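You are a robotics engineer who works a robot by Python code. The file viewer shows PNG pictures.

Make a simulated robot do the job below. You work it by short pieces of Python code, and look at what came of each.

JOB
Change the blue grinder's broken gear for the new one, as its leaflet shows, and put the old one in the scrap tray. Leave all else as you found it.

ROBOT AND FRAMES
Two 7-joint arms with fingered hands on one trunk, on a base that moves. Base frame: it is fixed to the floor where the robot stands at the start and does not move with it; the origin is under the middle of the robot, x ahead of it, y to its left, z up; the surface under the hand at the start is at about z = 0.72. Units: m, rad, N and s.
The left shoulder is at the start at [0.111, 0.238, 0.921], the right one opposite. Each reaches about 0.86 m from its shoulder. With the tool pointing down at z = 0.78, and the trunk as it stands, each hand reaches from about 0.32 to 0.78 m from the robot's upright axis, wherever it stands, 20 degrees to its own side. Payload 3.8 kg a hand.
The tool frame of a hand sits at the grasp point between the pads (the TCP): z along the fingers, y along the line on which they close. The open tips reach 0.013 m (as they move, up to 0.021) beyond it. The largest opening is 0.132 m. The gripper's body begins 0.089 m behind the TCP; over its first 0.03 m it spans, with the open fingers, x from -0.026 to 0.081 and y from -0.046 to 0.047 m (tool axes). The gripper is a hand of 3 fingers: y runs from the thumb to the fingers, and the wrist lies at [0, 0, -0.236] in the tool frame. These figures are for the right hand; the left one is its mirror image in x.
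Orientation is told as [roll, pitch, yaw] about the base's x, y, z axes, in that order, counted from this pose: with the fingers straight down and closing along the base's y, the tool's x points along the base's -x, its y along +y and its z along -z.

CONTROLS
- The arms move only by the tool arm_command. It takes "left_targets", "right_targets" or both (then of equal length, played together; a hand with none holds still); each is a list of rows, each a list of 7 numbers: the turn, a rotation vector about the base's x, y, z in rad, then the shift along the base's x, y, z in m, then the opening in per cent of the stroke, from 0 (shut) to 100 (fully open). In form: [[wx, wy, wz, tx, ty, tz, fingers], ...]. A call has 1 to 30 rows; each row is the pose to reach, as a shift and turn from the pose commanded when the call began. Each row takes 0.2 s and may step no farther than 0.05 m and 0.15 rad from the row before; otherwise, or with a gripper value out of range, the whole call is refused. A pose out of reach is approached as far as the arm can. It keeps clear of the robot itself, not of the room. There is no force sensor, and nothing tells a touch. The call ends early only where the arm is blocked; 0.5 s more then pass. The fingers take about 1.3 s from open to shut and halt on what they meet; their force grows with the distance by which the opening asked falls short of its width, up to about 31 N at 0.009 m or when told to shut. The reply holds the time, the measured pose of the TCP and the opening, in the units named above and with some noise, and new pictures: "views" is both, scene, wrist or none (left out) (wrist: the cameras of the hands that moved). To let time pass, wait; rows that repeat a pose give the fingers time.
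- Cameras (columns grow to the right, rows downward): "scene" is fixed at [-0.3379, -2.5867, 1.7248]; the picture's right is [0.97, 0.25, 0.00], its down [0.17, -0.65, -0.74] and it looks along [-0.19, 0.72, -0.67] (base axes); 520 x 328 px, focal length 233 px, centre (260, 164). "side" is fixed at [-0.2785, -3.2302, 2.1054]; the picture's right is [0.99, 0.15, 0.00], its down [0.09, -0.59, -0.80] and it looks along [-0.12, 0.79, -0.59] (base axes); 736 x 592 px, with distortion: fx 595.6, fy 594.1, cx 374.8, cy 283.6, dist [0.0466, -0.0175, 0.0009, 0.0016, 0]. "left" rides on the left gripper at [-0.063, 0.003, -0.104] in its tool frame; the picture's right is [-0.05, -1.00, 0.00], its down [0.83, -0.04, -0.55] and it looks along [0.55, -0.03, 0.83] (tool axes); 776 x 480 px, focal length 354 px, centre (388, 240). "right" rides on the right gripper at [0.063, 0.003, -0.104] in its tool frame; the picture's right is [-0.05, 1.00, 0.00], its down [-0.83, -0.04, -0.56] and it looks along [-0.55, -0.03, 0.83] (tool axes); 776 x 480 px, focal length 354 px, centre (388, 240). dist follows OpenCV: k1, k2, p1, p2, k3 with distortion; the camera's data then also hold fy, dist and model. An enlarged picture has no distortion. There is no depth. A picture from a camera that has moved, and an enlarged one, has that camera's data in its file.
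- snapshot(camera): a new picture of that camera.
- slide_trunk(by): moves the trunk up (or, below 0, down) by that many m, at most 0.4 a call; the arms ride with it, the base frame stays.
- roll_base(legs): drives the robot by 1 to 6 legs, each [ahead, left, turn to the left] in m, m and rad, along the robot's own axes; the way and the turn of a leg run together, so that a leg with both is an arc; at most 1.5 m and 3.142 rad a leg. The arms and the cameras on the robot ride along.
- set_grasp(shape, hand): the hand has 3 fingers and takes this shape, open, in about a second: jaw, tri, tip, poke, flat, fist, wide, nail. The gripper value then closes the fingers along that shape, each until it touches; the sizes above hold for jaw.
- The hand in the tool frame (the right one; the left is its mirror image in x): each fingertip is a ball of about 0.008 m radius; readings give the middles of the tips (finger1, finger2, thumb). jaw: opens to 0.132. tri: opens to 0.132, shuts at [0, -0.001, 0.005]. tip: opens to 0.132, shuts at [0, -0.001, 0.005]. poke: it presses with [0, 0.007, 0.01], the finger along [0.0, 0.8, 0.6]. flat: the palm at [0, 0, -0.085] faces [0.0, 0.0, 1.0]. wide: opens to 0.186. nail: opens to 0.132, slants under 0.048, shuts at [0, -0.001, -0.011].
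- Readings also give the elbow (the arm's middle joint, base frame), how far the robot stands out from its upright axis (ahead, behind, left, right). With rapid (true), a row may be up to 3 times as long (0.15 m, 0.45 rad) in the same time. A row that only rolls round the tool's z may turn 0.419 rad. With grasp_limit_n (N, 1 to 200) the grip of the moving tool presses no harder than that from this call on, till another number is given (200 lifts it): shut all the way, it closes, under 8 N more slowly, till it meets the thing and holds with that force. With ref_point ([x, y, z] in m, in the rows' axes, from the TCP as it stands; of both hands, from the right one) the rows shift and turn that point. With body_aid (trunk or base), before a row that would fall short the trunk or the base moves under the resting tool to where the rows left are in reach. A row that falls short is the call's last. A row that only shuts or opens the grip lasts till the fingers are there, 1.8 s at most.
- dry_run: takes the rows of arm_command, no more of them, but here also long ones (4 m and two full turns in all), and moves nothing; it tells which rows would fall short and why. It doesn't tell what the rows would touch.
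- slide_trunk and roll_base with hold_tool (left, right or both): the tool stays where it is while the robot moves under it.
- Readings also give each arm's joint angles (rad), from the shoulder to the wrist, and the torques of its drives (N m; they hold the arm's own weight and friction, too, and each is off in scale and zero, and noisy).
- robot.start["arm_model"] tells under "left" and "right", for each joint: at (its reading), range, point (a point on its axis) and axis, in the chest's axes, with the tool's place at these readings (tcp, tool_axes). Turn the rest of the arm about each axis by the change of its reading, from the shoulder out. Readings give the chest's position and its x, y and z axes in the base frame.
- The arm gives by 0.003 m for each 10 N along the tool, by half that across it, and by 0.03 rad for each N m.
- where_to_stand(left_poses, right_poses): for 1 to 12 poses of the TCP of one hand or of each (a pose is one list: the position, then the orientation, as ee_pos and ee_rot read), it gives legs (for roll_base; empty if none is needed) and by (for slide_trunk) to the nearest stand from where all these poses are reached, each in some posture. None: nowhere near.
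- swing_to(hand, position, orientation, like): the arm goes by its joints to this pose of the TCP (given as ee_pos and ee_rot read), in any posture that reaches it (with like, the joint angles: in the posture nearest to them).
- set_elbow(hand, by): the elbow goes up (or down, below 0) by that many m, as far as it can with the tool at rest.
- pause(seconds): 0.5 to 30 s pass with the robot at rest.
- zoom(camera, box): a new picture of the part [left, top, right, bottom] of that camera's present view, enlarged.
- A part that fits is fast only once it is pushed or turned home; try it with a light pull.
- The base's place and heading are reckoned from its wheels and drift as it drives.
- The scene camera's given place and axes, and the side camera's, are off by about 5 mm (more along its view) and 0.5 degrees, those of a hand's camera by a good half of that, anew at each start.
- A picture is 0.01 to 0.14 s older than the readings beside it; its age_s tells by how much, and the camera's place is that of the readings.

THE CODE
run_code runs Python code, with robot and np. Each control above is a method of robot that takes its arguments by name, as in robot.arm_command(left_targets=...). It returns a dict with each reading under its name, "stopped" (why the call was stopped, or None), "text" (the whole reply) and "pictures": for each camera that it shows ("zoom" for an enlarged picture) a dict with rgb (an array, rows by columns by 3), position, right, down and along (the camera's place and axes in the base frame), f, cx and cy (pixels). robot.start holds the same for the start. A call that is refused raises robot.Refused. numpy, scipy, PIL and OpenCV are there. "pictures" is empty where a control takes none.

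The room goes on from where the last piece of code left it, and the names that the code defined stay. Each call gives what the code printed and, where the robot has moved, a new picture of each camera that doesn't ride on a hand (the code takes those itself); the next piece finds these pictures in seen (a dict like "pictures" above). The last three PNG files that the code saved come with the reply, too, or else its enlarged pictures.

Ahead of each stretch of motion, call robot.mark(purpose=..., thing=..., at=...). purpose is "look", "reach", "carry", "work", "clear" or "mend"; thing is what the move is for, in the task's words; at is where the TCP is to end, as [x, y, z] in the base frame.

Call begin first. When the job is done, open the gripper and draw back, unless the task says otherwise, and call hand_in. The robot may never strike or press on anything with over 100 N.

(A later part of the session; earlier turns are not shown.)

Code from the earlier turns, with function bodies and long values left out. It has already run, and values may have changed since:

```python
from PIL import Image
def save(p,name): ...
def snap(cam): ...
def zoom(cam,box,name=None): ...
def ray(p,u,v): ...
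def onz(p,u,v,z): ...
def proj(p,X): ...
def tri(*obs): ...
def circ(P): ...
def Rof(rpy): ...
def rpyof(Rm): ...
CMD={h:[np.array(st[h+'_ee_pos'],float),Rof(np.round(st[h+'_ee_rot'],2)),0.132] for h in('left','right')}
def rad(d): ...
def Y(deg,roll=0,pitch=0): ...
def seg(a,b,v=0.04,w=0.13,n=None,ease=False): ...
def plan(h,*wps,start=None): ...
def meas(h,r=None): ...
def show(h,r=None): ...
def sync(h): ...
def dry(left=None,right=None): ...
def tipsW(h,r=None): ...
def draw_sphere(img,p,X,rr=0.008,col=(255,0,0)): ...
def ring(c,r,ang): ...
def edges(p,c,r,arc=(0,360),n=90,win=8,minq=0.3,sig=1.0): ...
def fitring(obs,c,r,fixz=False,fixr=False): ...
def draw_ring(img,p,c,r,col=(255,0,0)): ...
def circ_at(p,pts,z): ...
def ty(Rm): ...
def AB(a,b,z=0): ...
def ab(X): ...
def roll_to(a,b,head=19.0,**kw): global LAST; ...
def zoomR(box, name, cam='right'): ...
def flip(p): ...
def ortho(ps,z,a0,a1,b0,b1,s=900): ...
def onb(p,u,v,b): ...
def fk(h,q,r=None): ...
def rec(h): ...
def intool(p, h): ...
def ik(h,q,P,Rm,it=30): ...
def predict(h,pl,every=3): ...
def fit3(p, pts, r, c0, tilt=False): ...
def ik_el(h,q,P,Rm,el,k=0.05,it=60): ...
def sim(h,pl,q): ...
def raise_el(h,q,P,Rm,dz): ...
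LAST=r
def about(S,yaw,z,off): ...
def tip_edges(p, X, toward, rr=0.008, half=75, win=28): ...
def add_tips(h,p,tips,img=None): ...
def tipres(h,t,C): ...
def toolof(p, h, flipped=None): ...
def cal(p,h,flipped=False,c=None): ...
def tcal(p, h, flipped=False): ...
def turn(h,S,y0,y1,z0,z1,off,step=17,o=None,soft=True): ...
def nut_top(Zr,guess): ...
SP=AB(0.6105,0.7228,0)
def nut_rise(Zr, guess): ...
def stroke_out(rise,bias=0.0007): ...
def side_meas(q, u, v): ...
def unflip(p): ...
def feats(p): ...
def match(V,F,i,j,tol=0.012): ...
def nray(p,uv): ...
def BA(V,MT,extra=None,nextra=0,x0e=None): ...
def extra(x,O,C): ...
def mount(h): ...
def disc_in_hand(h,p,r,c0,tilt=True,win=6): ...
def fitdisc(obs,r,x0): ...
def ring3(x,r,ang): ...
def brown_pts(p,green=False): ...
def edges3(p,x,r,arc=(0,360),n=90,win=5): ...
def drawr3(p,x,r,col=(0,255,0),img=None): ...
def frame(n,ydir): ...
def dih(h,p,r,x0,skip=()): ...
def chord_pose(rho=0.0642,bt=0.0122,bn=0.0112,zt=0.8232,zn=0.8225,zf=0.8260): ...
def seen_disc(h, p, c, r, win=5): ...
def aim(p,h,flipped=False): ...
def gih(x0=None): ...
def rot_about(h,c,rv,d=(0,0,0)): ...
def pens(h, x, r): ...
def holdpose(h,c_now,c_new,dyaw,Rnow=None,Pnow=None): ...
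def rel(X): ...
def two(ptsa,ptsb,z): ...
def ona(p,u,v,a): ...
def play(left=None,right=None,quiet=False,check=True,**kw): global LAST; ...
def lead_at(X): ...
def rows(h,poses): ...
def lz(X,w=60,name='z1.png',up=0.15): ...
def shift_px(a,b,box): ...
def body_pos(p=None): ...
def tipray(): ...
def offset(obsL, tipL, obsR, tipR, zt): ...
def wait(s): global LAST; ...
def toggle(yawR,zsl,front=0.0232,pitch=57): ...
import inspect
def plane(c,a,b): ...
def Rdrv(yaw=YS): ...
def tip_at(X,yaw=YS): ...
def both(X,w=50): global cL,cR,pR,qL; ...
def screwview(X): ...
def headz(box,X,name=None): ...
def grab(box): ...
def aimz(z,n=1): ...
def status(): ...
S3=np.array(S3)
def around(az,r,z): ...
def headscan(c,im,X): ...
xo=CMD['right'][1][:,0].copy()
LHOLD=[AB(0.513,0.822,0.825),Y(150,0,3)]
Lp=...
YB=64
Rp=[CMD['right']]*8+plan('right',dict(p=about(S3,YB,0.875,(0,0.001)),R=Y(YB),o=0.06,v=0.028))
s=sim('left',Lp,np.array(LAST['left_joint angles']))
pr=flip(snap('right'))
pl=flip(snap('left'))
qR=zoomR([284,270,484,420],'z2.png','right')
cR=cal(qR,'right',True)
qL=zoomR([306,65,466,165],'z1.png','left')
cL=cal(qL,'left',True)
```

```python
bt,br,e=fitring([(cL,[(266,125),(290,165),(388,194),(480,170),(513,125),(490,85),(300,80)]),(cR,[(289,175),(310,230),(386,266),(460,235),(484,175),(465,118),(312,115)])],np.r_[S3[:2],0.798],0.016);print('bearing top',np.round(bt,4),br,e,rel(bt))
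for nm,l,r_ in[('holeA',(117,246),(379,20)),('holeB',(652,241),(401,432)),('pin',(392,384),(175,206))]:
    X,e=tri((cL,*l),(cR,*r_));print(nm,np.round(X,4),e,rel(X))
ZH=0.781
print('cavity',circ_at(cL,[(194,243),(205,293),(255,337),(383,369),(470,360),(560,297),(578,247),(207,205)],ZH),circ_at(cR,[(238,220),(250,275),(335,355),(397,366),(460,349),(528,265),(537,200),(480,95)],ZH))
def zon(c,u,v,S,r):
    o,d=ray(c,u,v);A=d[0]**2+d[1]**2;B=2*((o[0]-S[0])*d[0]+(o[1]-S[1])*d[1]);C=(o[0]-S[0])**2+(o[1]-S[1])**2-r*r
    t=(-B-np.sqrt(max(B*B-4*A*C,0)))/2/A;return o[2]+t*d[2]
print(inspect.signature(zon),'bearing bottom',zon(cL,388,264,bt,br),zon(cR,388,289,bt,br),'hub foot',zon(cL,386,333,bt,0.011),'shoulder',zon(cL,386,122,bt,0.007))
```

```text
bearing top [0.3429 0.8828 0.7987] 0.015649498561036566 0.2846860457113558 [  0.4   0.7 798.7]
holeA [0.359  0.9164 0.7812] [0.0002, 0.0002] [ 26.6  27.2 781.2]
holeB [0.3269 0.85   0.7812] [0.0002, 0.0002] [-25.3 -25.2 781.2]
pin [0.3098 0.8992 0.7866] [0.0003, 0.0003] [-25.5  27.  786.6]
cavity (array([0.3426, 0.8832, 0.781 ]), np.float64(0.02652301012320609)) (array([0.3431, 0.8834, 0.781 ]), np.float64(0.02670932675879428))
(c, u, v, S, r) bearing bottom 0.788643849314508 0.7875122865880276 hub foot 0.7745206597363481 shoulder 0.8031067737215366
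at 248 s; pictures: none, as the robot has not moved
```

```python
c=cal(pr,'right',True);im=pr['rgb'].copy()
CPK=AB(0.688,0.832,0.72)
draw_ring(im,c,CPK,0.048);draw_ring(im,c,CPK,0.075,(255,255,0))
Image.fromarray(im).save('z1.png')
for uv in[(328,68),(628,318)]: print('leaflet foot',np.round(ab(onz(c,*uv,0.72)),3))
print('board corner',np.round(ab(onz(c,385,260,0.728)),3))
YP=130
Lp=plan('left',dict(p=AB(0.60,0.835,0.825),R=Y(140,0,1),v=0.03),dict(p=AB(0.675,0.833,0.81),R=Y(YP),v=0.028),dict(p=AB(0.688,0.832,0.775),v=0.02),dict(z=0.747,v=0.014),dict(z=0.7405,n=2))
s=sim('left',Lp,np.array(LAST['left_joint angles']));print(np.round(s[:,1],3))
print(robot.dry_run(left_targets=rows('left',Lp))['text'])
print(robot.dry_run(right_targets=rows('right',plan('right',dict(p=AB(0.8,0.45,0.9),R=Y(25)),dict(p=AB(0.97,0.29,0.80)),dict(z=0.75))))['text'])
```

```text
leaflet foot [0.837 1.026 0.72 ]
leaflet foot [0.761 0.608 0.72 ]
board corner [0.671 0.777 0.728]
[0.95  0.938 0.925 0.911 0.895 0.876 0.869 0.861 0.858 0.855 0.854 0.854]
every row is in reach
left fingertips at the last pose, as now bent (base frame): [[0.354, 1.004, 0.735], [0.369, 0.986, 0.735], [0.399, 1.027, 0.737]]
right hand would fall short: row 14, 15, 16, 17, 18 (row 14: the arm is stretched; short by 0.004 m and 0.0 rad; the last pose is in reach with the trunk moved by -0.25 m; with body_aid the robot looks for a place from which the rows are in reach)
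right fingertips at the last pose, as now bent (base frame): [[0.796, 0.618, 0.745], [0.817, 0.628, 0.745], [0.839, 0.554, 0.746]]
at 248 s; pictures: scene, side, z1.png
```

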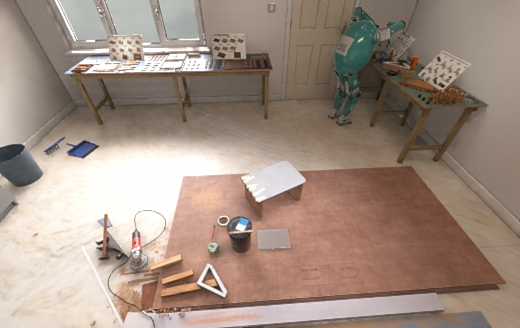

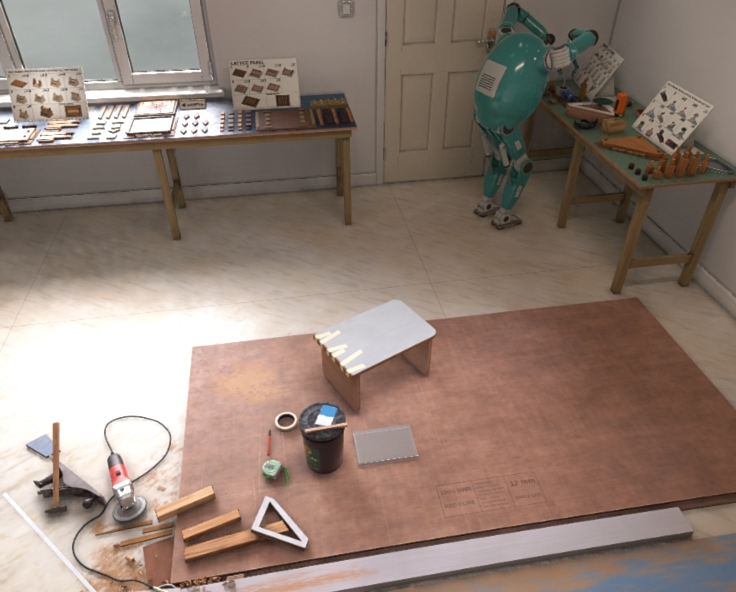

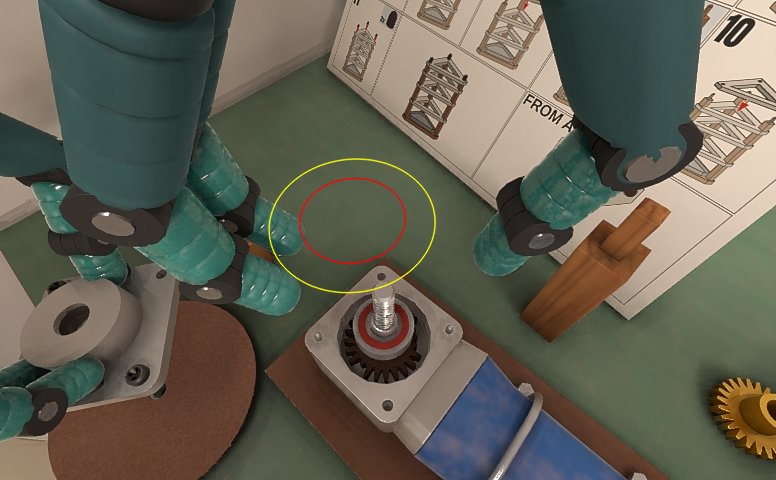

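```python
Lp=plan('left',dict(p=AB(0.60,0.84,0.825),R=Y(140,0,1),v=0.03),dict(p=AB(0.682,0.845,0.81),R=Y(YP),v=0.028),dict(p=AB(0.694,0.845,0.775),v=0.02),dict(z=0.748,v=0.014),dict(z=0.7408,n=2))
Rp=plan('right',dict(p=AB(0.615,0.545,0.885),R=Y(35),o=0.04,v=0.025))
robot.mark(purpose='carry',thing='cover to the table',at=list(Lp[-1][0]))
play(left=Lp,right=Rp)
q=zoomR([268,150,528,400],'z1.png','left')
```

```text
left t 250.5 pos [0.3816 1.0254 0.7415] rpy [  0.   -0.1 130.3] err mm [0.5 0.5 0.7] rot [0.  0.  0.3] w 0.0338
   q [1.881, 0.698, -1.88, 0.88, -1.152, 1.121, 0.515] tq [25.49, 4.57, 5.87, -1.54, -0.1, -0.08, 0.01] elb [0.1149, 0.9473, 1.0952] 
   tips [[-0.012, 0.0241, 0.0054], [0.0122, 0.0229, 0.0051], [-0.0003, -0.0243, 0.0039]]
right t 250.5 pos [0.4046 0.7149 0.8849] rpy [-0.1  0.3 35.1] err mm [ 0.5 -0.6 -0.1] rot [-0.2  0.2  0.1] w 0.041
   q [2.26, 0.85, -1.796, 1.799, 1.88, -1.185, -0.202] tq [15.32, 7.43, 5.17, -1.7, 0.01, 0.02, 0.1] elb [0.493, 0.4499, 1.2242] 
   tips [[0.0123, 0.0286, 0.0048], [-0.0118, 0.0281, 0.0059], [0.0004, -0.0285, 0.0035]]
at 251 s; pictures: scene, side, z1.png
```

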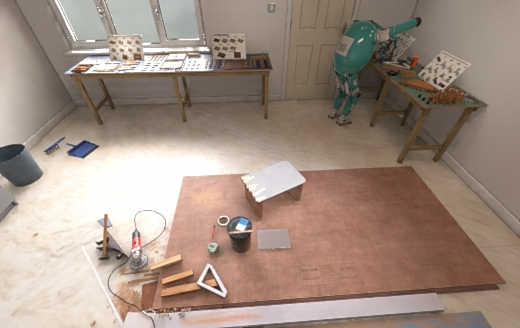

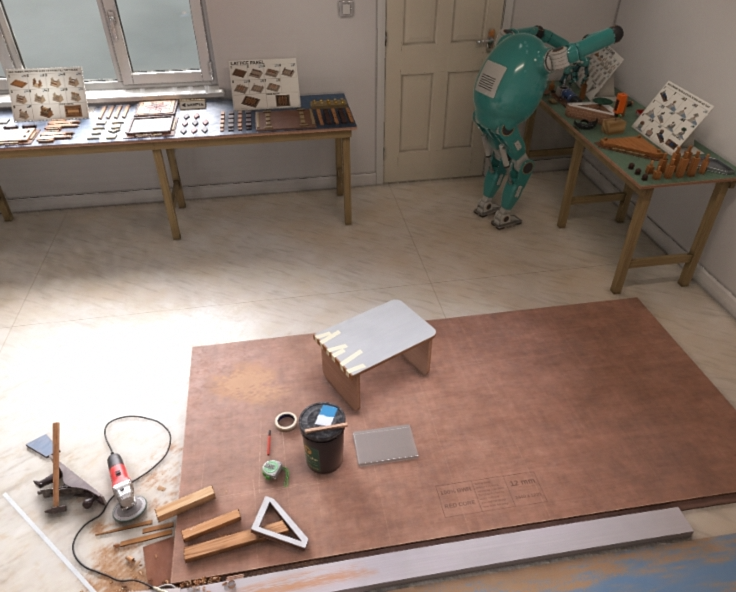

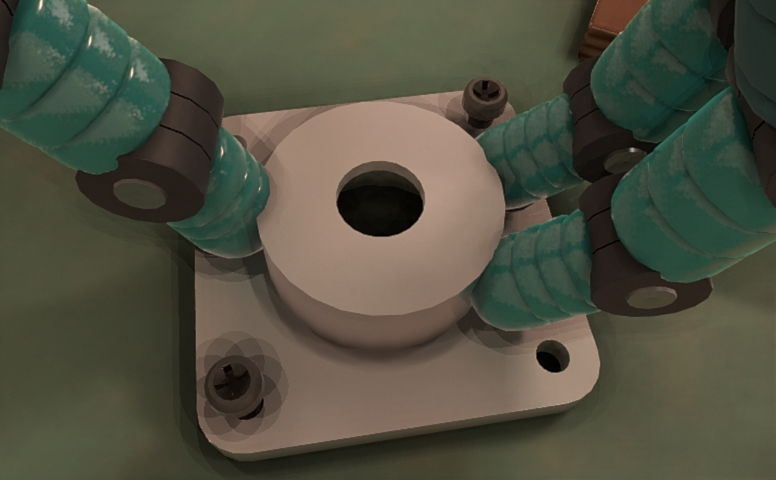

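```python
CPARK=[x.copy() if hasattr(x,'copy') else x for x in CMD['left']]
YBE=109;OFFB=(0,0.0015)
robot.mark(purpose='reach',thing='bearing',at=list(about(SP,YBE,0.815,OFFB)))
play(left=plan('left',dict(o=0.056,n=1)),quiet=True)
Lp=plan('left',dict(d=[0,0,0.03],n=2),dict(p=AB(0.675,0.815,0.84),R=Y(124),v=0.03),dict(p=AB(0.635,0.76,0.868),R=Y(114),v=0.03),dict(p=about(SP,YBE,0.862,OFFB),R=Y(YBE),o=0.05,v=0.025),dict(z=0.815,o=0.046,v=0.016))
play(left=Lp)
q=zoomR([288,170,488,370],'z1.png','left');c=cal(q,'left',True)
im=q['rgb'].copy();draw_ring(im,c,bt,br);Image.fromarray(im).save('z1.png')
```

```text
left t 254.7 pos [0.3447 0.8811 0.8164] rpy [ -0.2   0.  109.2] err mm [ 1.4 -1.6  1.4] rot [ 0.1 -0.2  0.2] w 0.0463
   q [2.119, 0.855, -1.915, 1.606, -1.3, 1.063, 0.733] tq [21.61, 3.21, 7.22, -0.75, -0.15, -0.07, 0.02] elb [0.0893, 0.9603, 1.1914] 
   tips [[-0.0116, 0.031, 0.0054], [0.0125, 0.0319, 0.0048], [0.0005, -0.0323, 0.0041]]
at 255 s; pictures: scene, side, z1.png
```

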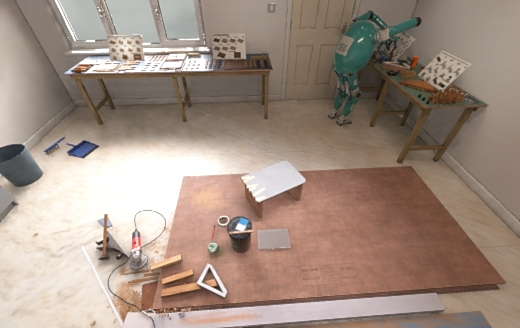

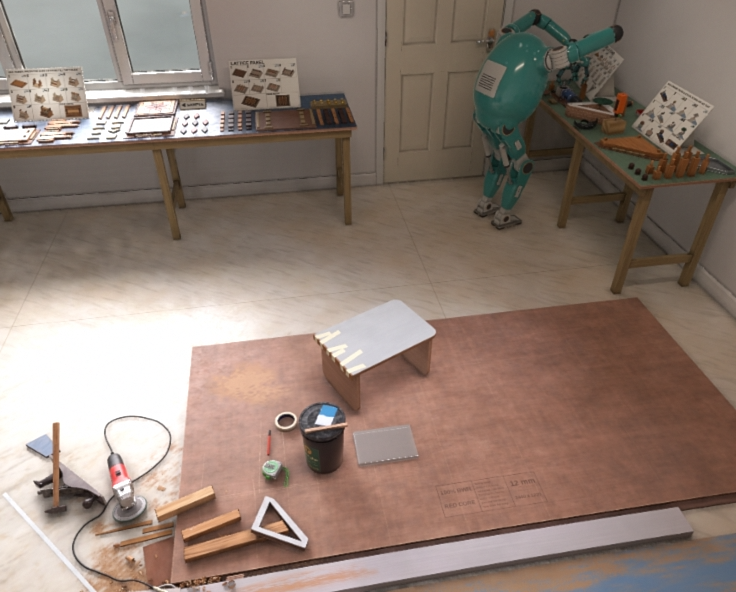

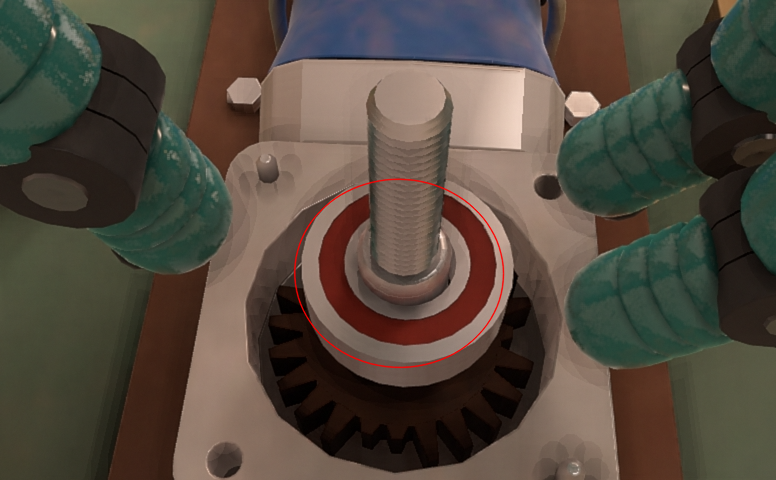

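```python
ct=tcal(q,'left',True);zrel=0.7987-LAST['left_ee_pos'][2]
cc,rr=circ_at(ct,[(301,262),(320,320),(408,364),(490,325),(514,262),(490,205),(325,207)],zrel);print(np.round(cc,4),rr)
off=np.array([-cc[0],cc[1],0])-np.array([0,0.0015,0]);d=CMD['left'][1]@off;print(np.round(d,4))
play(left=plan('left',dict(p=np.r_[(CMD['left'][0]+0.7*d)[:2],0.798],o=0.044,n=3)))
play(left=plan('left',dict(o=0,n=1)),grasp_limit_n=10)
q=zoomR([288,170,488,370],'z1.png','left')
```

```text
[-0.0014  0.002  -0.0177] 0.016455916536863388
[ 0.     -0.0015  0.    ]
left t 255.8 pos [0.3451 0.8813 0.798 ] rpy [ -0.2   0.  109.2] err mm [ 1.8 -0.3  0. ] rot [ 0.1 -0.2  0.2] w 0.044
   q [2.089, 0.836, -1.922, 1.595, -1.323, 1.037, 0.74] tq [21.57, 3.7, 7.29, -0.77, -0.03, -0.01, -0.02] elb [0.0919, 0.9572, 1.1792] 
   tips [[-0.0125, 0.0293, 0.0054], [0.012, 0.0295, 0.0044], [-0.0002, -0.0308, 0.0042]]
left t 257.1 pos [0.3453 0.8816 0.7982] rpy [ -0.2   0.  109.2] err mm [ 2.  -0.   0.2] rot [ 0.1 -0.2  0.2] w 0.0237
   q [2.089, 0.838, -1.922, 1.595, -1.323, 1.037, 0.74] tq [20.95, 3.12, 7.48, -1.08, 0.11, 0.17, -0.04] elb [0.0927, 0.9558, 1.1784] 
   tips [[-0.012, 0.0198, 0.0053], [0.012, 0.0203, 0.0053], [0.0013, -0.02, 0.0049]]
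at 257 s; pictures: scene, side, z1.png
```

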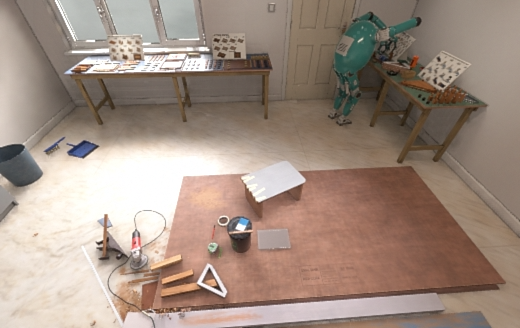

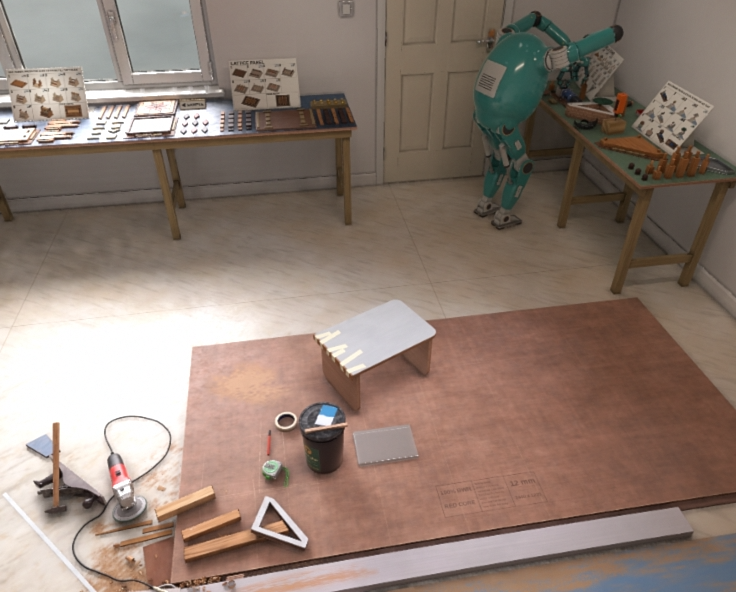

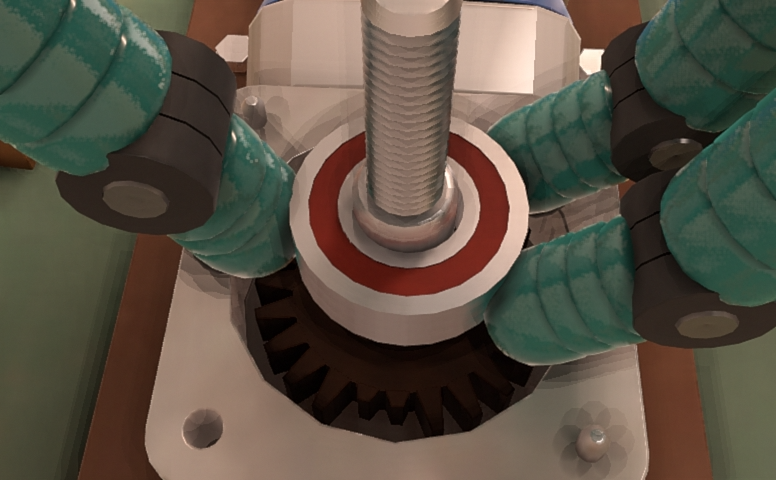

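```python
BEPOSE=[x.copy() if hasattr(x,'copy') else x for x in CMD['left']];BEMEAS=meas('left');qbe=q
robot.mark(purpose='carry',thing='bearing',at=list(CMD['left'][0]+[0,0,0.064]))
play(left=plan('left',dict(d=[0,0,0.018],n=4),dict(z=0.862,v=0.016)))
q=zoomR([288,170,488,370],'z1.png','left')
```

```text
left t 258.9 pos [0.3435 0.8813 0.8616] rpy [ -0.2   0.1 109.2] err mm [ 0.2 -0.3 -0.4] rot [-0.1 -0.2  0.2] w 0.0234
   q [2.197, 0.897, -1.892, 1.635, -1.241, 1.133, 0.716] tq [21.28, 2.92, 7.92, -1.36, 0.05, 0.1, -0.04] elb [0.0767, 0.9543, 1.2135] 
   tips [[-0.012, 0.0198, 0.0053], [0.012, 0.0203, 0.0053], [0.0013, -0.02, 0.0049]]
at 259 s; pictures: scene, side, z1.png
```

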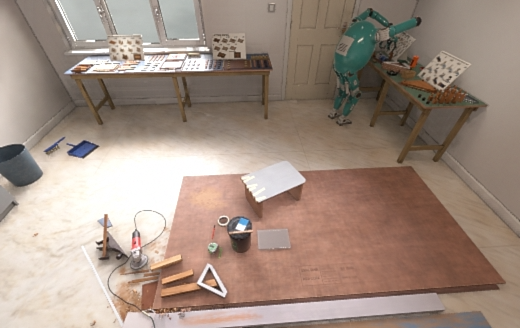

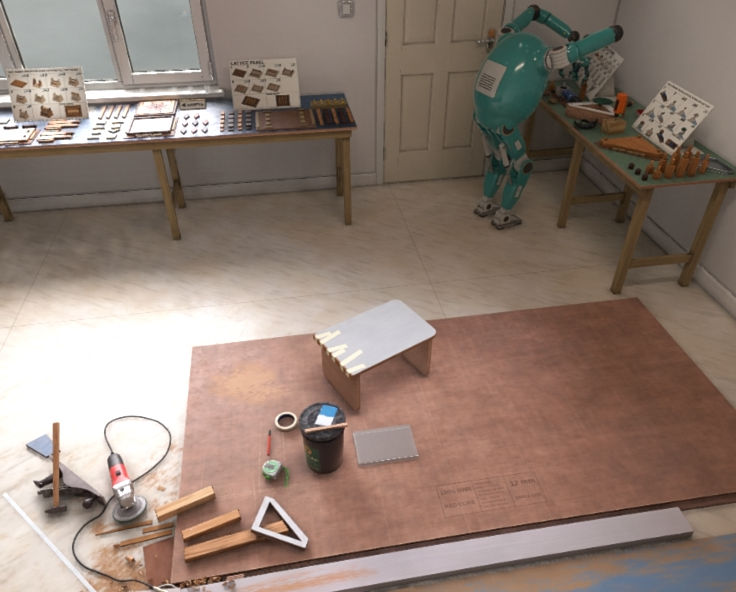

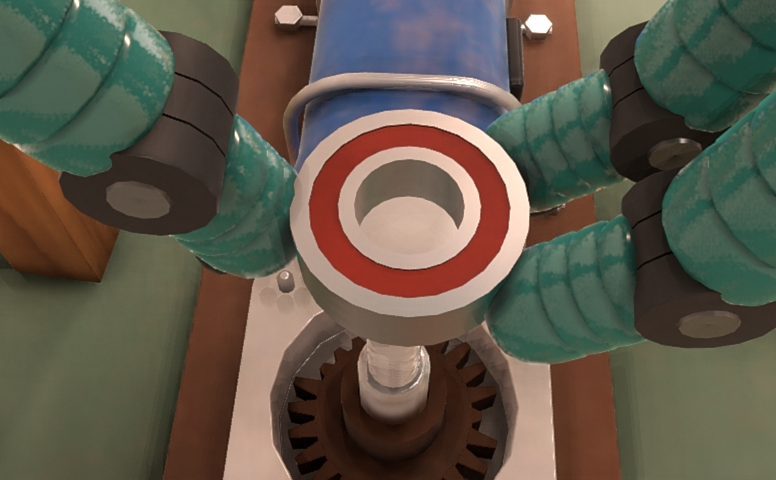

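```python
YG=25;OFFG=(0,0.0025);SG=np.r_[bt[:2],0]
LHOLD=[AB(0.513,0.822,0.815),Y(150,0,6)]
Lp=plan('left',dict(p=AB(0.575,0.758,0.862),R=Y(125),v=0.022,w=0.1),dict(p=LHOLD[0],R=LHOLD[1],v=0.022,w=0.1))
Rp=[CMD['right']]*2+plan('right',dict(p=AB(0.612,0.69,0.875),R=Y(27),v=0.027),dict(p=about(SG,YG,0.862,OFFG),R=Y(YG),o=0.034,n=2),dict(z=0.806,o=0.03,v=0.016))
s=sim('left',Lp,np.array(LAST['left_joint angles']));assert s[:,1].max()<0.992
print([round(np.linalg.norm(Lp[min(i,len(Lp)-1)][0][:2]-r_[0][:2]),3) for i,r_ in enumerate(Rp)])
robot.mark(purpose='reach',thing='broken gear',at=list(Rp[-1][0]))
play(left=Lp,right=Rp)
qR=zoomR([288,170,488,370],'z2.png','right');cR=cal(qR,'right',True)
qL=lz(np.r_[SG[:2],0.785],170,'z1.png',0.05);cL=cal(qL,'left',True)
```

```text
[np.float64(0.19), np.float64(0.203), np.float64(0.193), np.float64(0.185), np.float64(0.178), np.float64(0.172), np.float64(0.168), np.float64(0.165), np.float64(0.153), np.float64(0.142), np.float64(0.142), np.float64(0.142), np.float64(0.142), np.float64(0.142)]
left t 262.2 pos [0.2185 0.9449 0.814 ] rpy [  0.2   6.  149.9] err mm [ 1.1  0.7 -1. ] rot [-0.2  0.1 -0.1] w 0.0233
   q [2.154, 1.314, -2.07, 1.969, -1.403, 0.892, 1.325] tq [16.6, 1.65, 7.52, -0.58, 0.07, -0.1, -0.02] elb [-0.0489, 1.0026, 1.209] 
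   tips [[-0.012, 0.0198, 0.0053], [0.0114, 0.0189, 0.0045], [0.0013, -0.02, 0.0049]]
right t 262.2 pos [0.3443 0.8791 0.8045] rpy [-0.2  0.2 25.2] err mm [ 0.3 -1.5 -1.5] rot [-0.3  0.1  0.2] w 0.0296
   q [2.098, 0.22, -1.765, 0.998, 1.922, -1.225, -0.192] tq [18.94, 9.25, 3.48, -1.88, 0.1, 0.15, 0.22] elb [0.3857, 0.5987, 1.1365] 
   tips [[0.0123, 0.0231, 0.0045], [-0.0118, 0.0233, 0.0053], [-0.0005, -0.0243, 0.0045]]
at 262 s; pictures: scene, side, z2.png, z1.png
```

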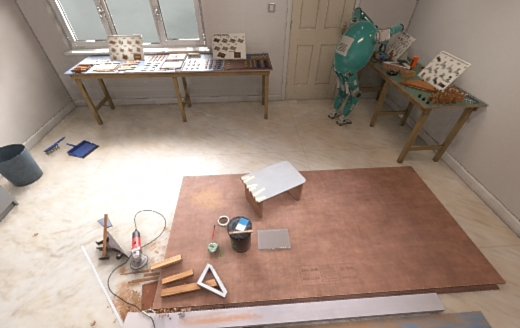

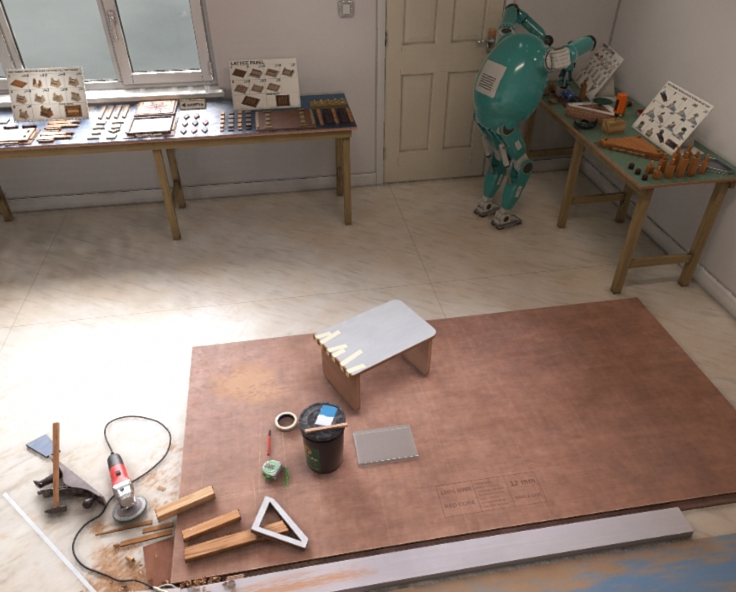

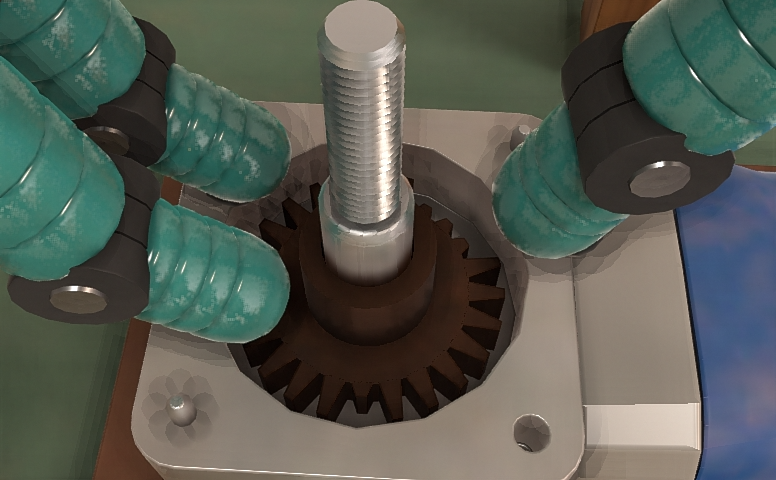

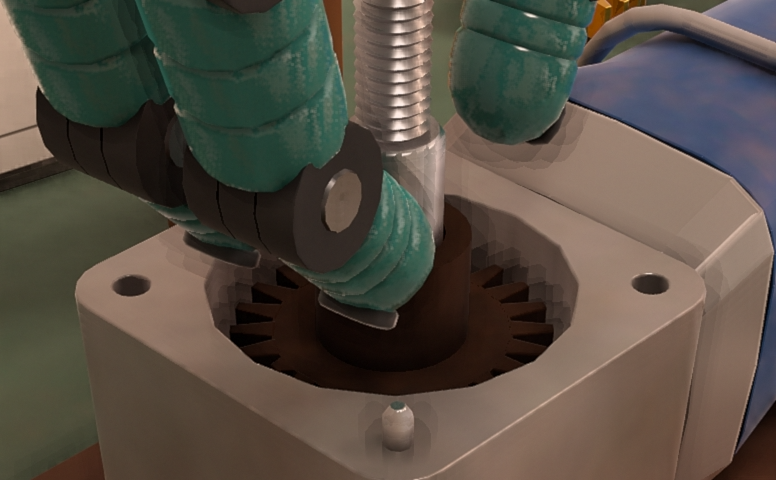

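```python
ht,hr,e=fitring([(cR,[(299,248),(310,282),(370,311),(425,285),(437,248),(428,215)]),(cL,[(471,217),(460,203),(460,232)])],np.r_[SG[:2],0.7885],0.011);print(np.round(ht,4),hr,e)
PR_,RR_=meas('right');print('hub in tool',np.round(RR_.T@(ht-PR_),4))
def onx(c,u,v,x):
    o,d=ray(c,u,v);o=RR_.T@(o-PR_);d=RR_.T@d;return o+d*(x-o[0])/d[0]
for nm,uv,x in[('nail front near',(397,318),0.0175),('nail back near',(390,330),0.0175),('nail far',(320,297),0.0065),('nail far2',(325,310),0.0065),('knuckle',(343,201),0.021)]:
    print(nm,np.round(onx(cL,*uv,x),4))
qq=zoomR([330,60,430,122],'z1.png','left')
print(robot.start['text'][:1500])
```

```text
[0.3424 0.8814 0.7902] 0.01106901205547937 0.044727360078362574
hub in tool [0.0007 0.0029 0.0143]
nail front near [0.0175 0.0251 0.0106]
nail back near [0.0175 0.0265 0.0116]
nail far [0.0065 0.027  0.0109]
nail far2 [0.0065 0.0261 0.0132]
knuckle [ 0.021   0.0394 -0.0123]
time: 0.0
left_ee_pos: [0.3298, 0.4033, 0.949]
left_ee_rot: [-0.001, 0.001, -0.001]
left_width: 0.132
left_shape: jaw
left_fingertips: [[-0.012, 0.0741, 0.0052], [0.0115, 0.0739, 0.0053], [-0.0001, -0.0751, 0.0036]]
left_joint angles: [1.401, 2.55, -0.468, 2.011, -0.726, 1.662, -1.288]
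left_joint torques: [1.81, 5.72, 5.78, -2.86, -0.02, 0.01, -0.03]
left_elbow: [0.0421, 0.4675, 1.1365]
right_ee_pos: [0.4377, 0.0399, 0.958]
right_ee_rot: [0.0, 0.001, -0.001]
right_width: 0.1315
right_shape: jaw
right_fingertips: [[0.0128, 0.0738, 0.0045], [-0.0112, 0.0735, 0.004], [0.0004, -0.0747, 0.0041]]
right_joint angles: [2.517, 0.611, -0.974, 1.511, 1.915, -2.011, 0.028]
right_joint torques: [15.42, 7.54, 4.15, -1.22, 0.09, 0.06, 0.22]
right_elbow: [0.4203, -0.2247, 1.0579]
trunk travel left (down, up): [-0.225, 0.257]
robot x, y, heading: [-0.0014, 0.0018, -0.002]
stands out: [0.501, 0.301, 0.544, 0.303]
chest position: [0.0687, -0.0001, 0.9312]
chest axes: [[0.8015, 0.0, -0.598], [0.0, 1.0, 0.0], [0.598, 0.0, 0.8015]]
at 262 s; pictures: z1.png
```

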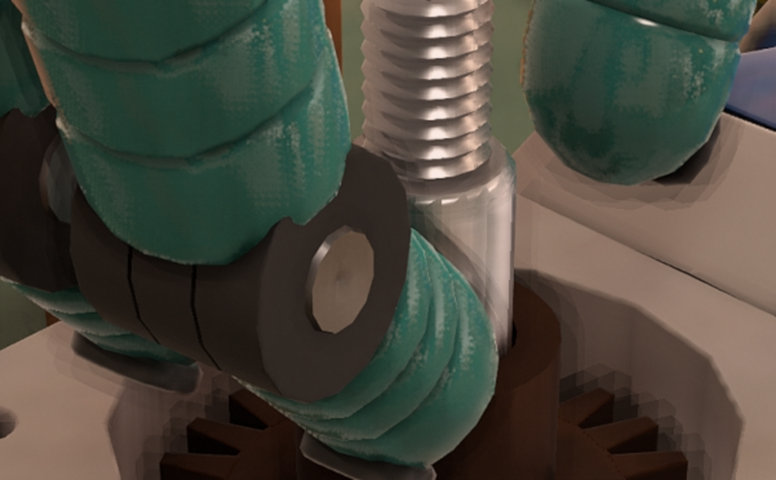

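```python
X,e=tri((cL,650,284),(cR,531,433));print('rim',np.round(X,4),e)
robot.mark(purpose='reach',thing='broken gear',at=list(np.r_[CMD['right'][0][:2],0.792]))
play(right=plan('right',dict(z=0.797,o=0.025,n=2),dict(z=0.7935,o=0.019,n=2),dict(z=0.7922,o=0.0,n=1),dict(n=1)),grasp_limit_n=12)
qR=zoomR([288,170,488,370],'z2.png','right');cR=cal(qR,'right',True)
qL=lz(np.r_[SG[:2],0.785],130,'z1.png',0.05);cL=cal(qL,'left',True)
```

```text
rim [0.3269 0.8487 0.7814] [0.0002, 0.0002]
right t 263.8 pos [0.3438 0.8795 0.7912] rpy [-0.2  0.2 25.2] err mm [-0.2 -1.1 -1. ] rot [-0.3  0.1  0.2] w 0.0177
   q [2.073, 0.209, -1.77, 0.984, 1.906, -1.211, -0.195] tq [18.22, 8.43, 4.52, -2.03, -0.08, 0.03, 0.24] elb [0.3869, 0.6007, 1.1241] 
   tips [[0.012, 0.0153, 0.0042], [-0.0116, 0.0151, 0.0042], [0.0001, -0.0142, 0.0027]]
at 264 s; pictures: scene, side, z2.png, z1.png
```

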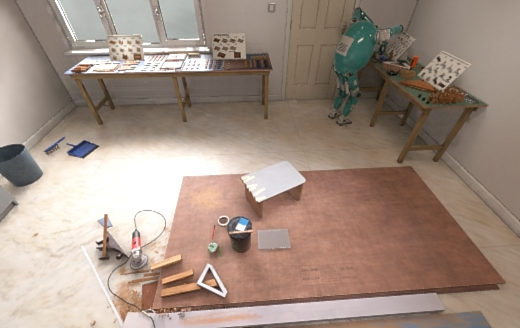

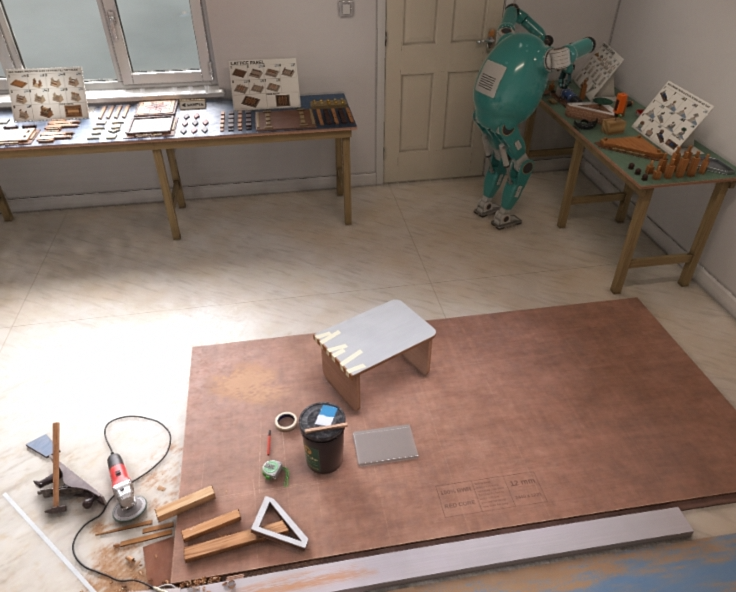

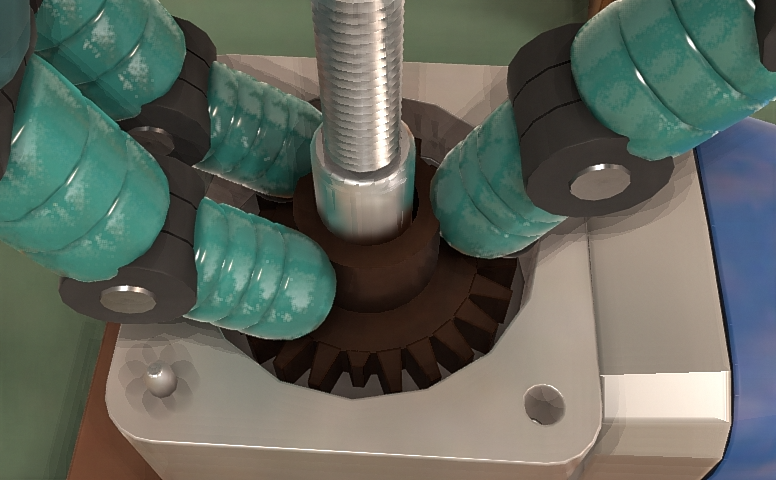

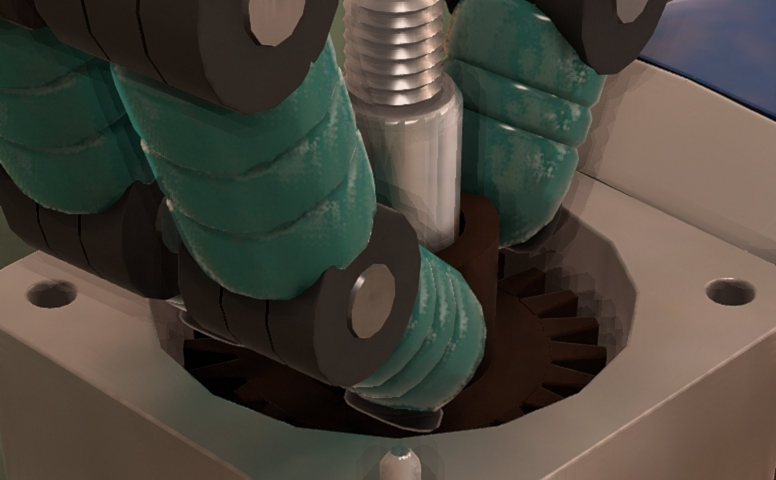

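```python
OGPOSE=[x.copy() if hasattr(x,'copy') else x for x in CMD['right']];OGMEAS=meas('right');qog=qR
robot.mark(purpose='carry',thing='broken gear',at=list(CMD['right'][0]+[0,0,0.025]))
play(right=plan('right',dict(d=[0,0,0.025],n=5)))
qR=zoomR([288,170,488,370],'z2.png','right');cR=cal(qR,'right',True)
qL=lz(np.r_[SG[:2],0.80],150,'z1.png',0.0);cL=cal(qL,'left',True)
```

```text
right t 265.2 pos [0.3435 0.8801 0.8173] rpy [-0.2  0.2 25.2] err mm [-0.5 -0.5  0.1] rot [-0.3  0.1  0.2] w 0.0151
   q [2.117, 0.229, -1.765, 1.007, 1.939, -1.236, -0.192] tq [18.7, 8.79, 4.28, -2.12, 0.03, 0.01, 0.15] elb [0.3871, 0.5969, 1.1431] 
   tips [[0.0114, 0.0145, 0.0048], [-0.0126, 0.0143, 0.0054], [0.0001, -0.0142, 0.0027]]
at 265 s; pictures: scene, side, z2.png, z1.png
```

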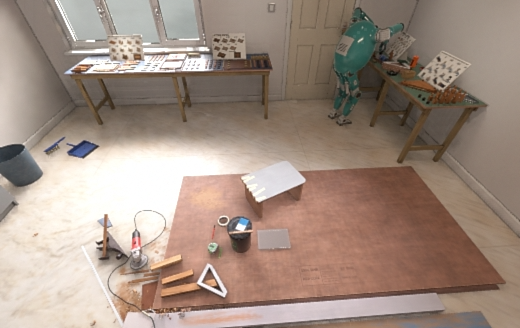

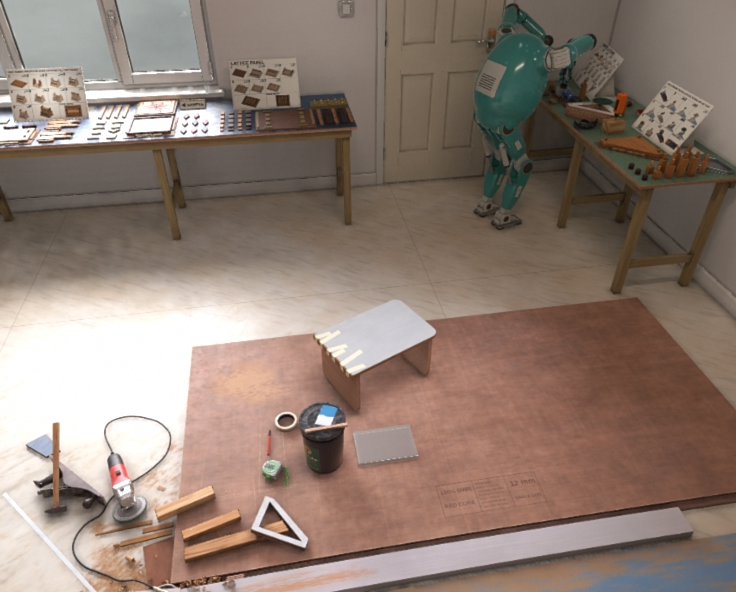

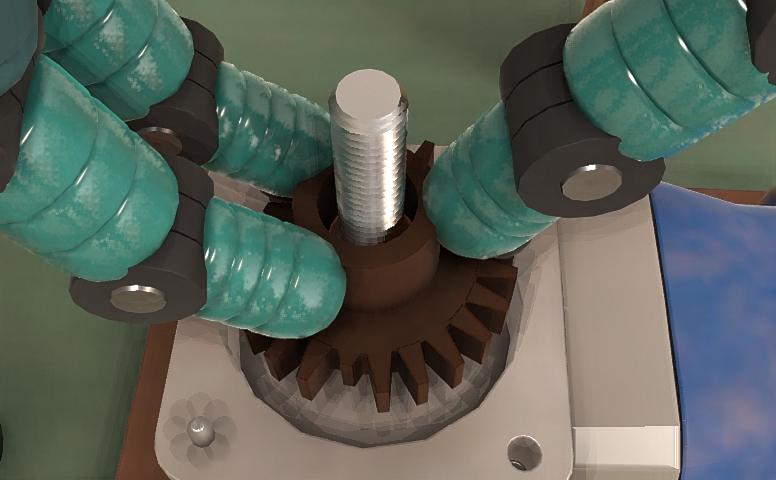

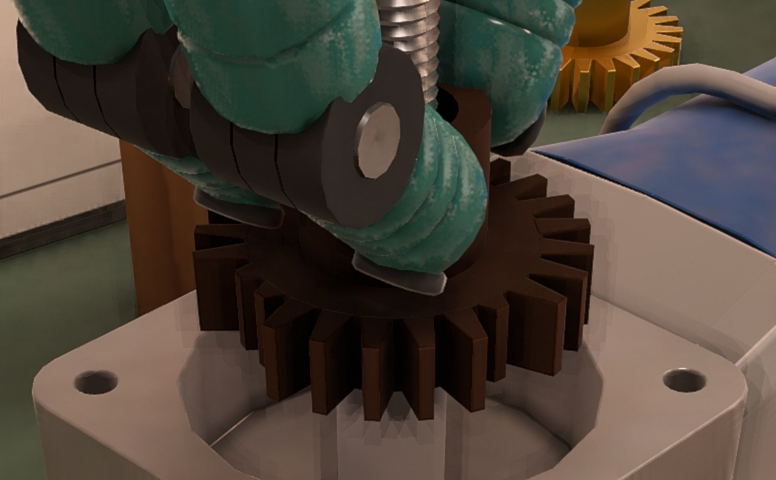

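```python
for lean in(8,12,16):
    Rp=plan('right',dict(z=0.878,v=0.016),dict(p=AB(0.66,0.61,0.895),v=0.03),dict(p=AB(0.85,0.44,0.895),R=Y(30,0,-lean*0.6),v=0.04),dict(p=AB(0.945,0.31,0.835),R=Y(34,0,-lean),v=0.035),dict(p=AB(0.96,0.29,0.755),v=0.02))
    print(lean,len(Rp),robot.dry_run(right_targets=rows('right',Rp))['text'].split('\n')[0][:160])
```

```text
8 26 right hand would fall short: row 24, 25, 26 (row 24: the arm is stretched; short by 0.009 m and 0.0 rad; the last pose is in reach with the trunk moved by -0.05
12 26 every row is in reach
16 26 every row is in reach
at 265 s; pictures: scene, side
```

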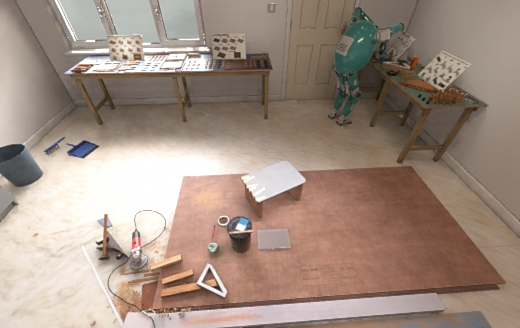

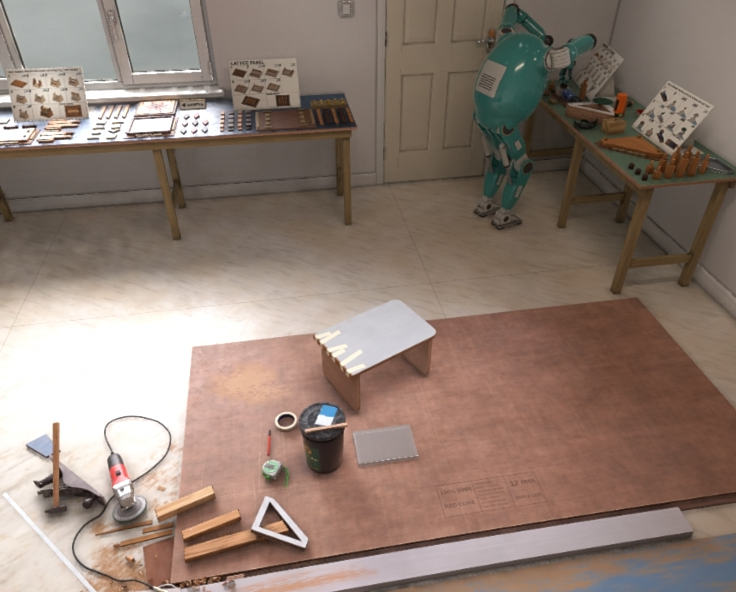

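```python
lean=14
Rp=plan('right',dict(z=0.878,v=0.016),dict(p=AB(0.625,0.69,0.893),n=2),dict(p=AB(0.66,0.61,0.895),v=0.03),dict(p=AB(0.86,0.44,0.895),R=Y(30,0,-lean*0.6),v=0.038),dict(p=AB(0.945,0.31,0.84),R=Y(34,0,-lean),v=0.033),dict(p=AB(0.957,0.293,0.81),n=2))
robot.mark(purpose='carry',thing='broken gear to the scrap tray',at=list(AB(0.96,0.29,0.755)))
play(right=Rp)
pr=flip(snap('right'));Image.fromarray(pr['rgb']).save('z2.png')
qL=lz(np.r_[SG[:2],0.785],170,'z1.png',0.05);cL=cal(qL,'left',True)
```

```text
right t 270.3 pos [0.8088 0.5868 0.8098] rpy [ -0.3 -13.8  34.2] err mm [-0.7 -1.8 -0.2] rot [-0.4  0.1  0.1] w 0.0149
   q [1.785, 0.979, -1.686, 0.695, 1.902, -1.065, -1.421] tq [19.1, 11.08, 3.08, -2.01, -0.14, 0.44, 0.22] elb [0.5295, 0.3821, 1.1077] 
   tips [[0.012, 0.0139, 0.0052], [-0.0126, 0.0143, 0.0054], [-0.0003, -0.0125, 0.0026]]
at 270 s; pictures: scene, side, z2.png, z1.png
```

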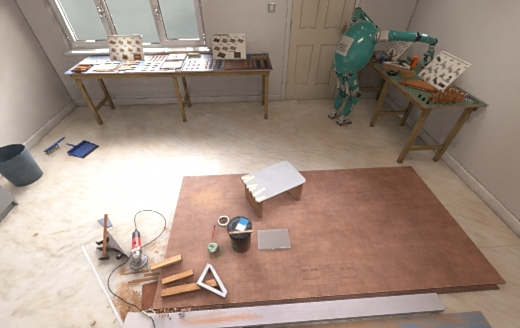

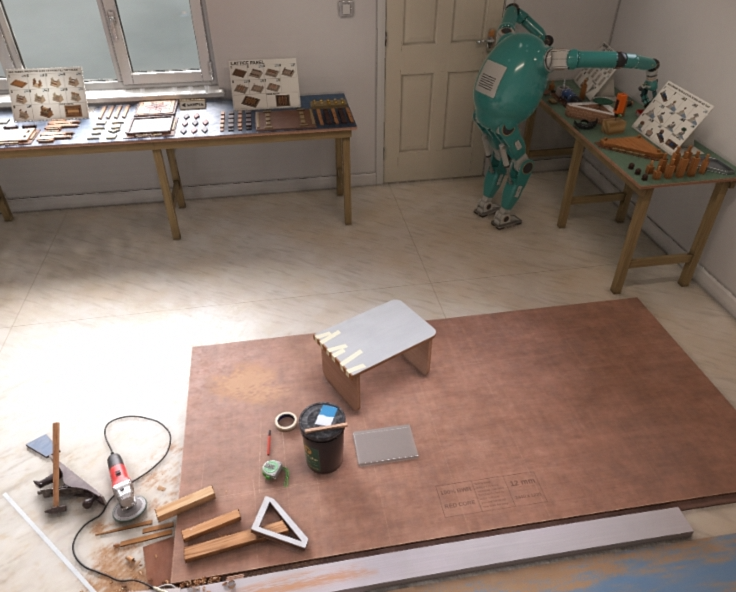

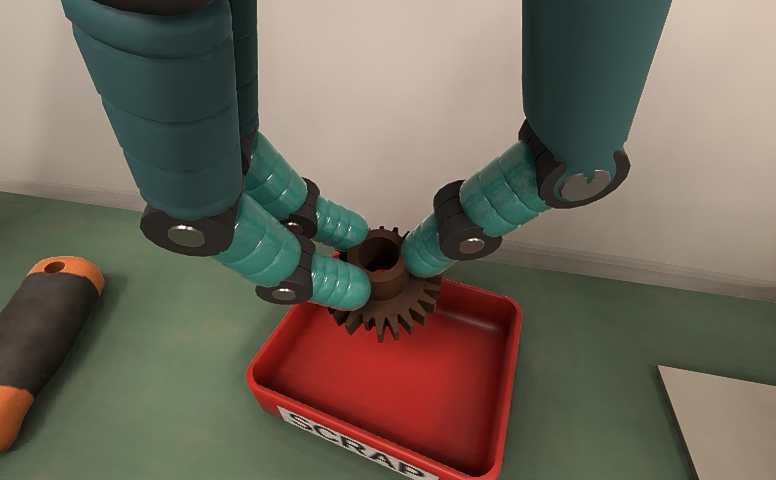

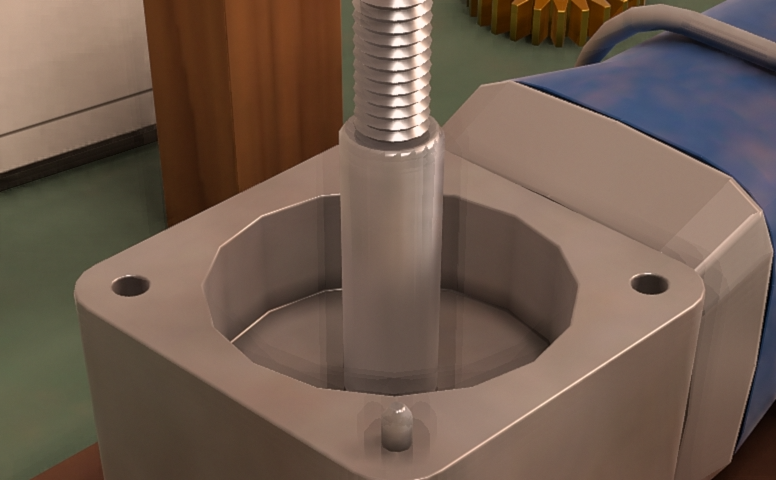

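```python
c=cal(pr,'right',True)
for uv in[(246,372),(524,300),(497,480)]: print(np.round(ab(onz(c,*uv,0.745)),3))
cen=(onz(c,246,372,0.745)+onz(c,524,300,0.745))/2;print('centre',np.round(ab(cen),3))
gl=CMD['right'][1]@np.array([0,0.0025,0.026])
tg=np.r_[(cen-gl)[:2]-0.006*np.array([np.cos(np.radians(19)),np.sin(np.radians(19))]),0.7555];print(np.round(ab(tg),3))
assert np.linalg.norm(tg[:2]-CMD['right'][0][:2])<0.03
play(right=plan('right',dict(p=tg+[0,0,0.012],v=0.016),dict(p=tg,n=2)))
pr=flip(snap('right'));Image.fromarray(pr['rgb']).save('z2.png')
```

```text
[0.932 0.351 0.745]
[0.999 0.228 0.745]
[0.913 0.242 0.745]
centre [0.965 0.289 0.745]
[0.954 0.285 0.756]
right t 271.7 pos [0.8089 0.5786 0.7556] rpy [ -0.3 -13.8  34.2] err mm [-0.2 -1.7  0.1] rot [-0.4  0.1  0.1] w 0.0149
   q [1.679, 0.929, -1.648, 0.627, 1.894, -0.993, -1.459] tq [18.04, 10.43, 2.67, -2.22, -0.05, 0.38, 0.14] elb [0.5242, 0.3858, 1.0733] 
   tips [[0.012, 0.0139, 0.0052], [-0.0126, 0.0143, 0.0054], [-0.0003, -0.0125, 0.0026]]
at 272 s; pictures: scene, side, z2.png
```

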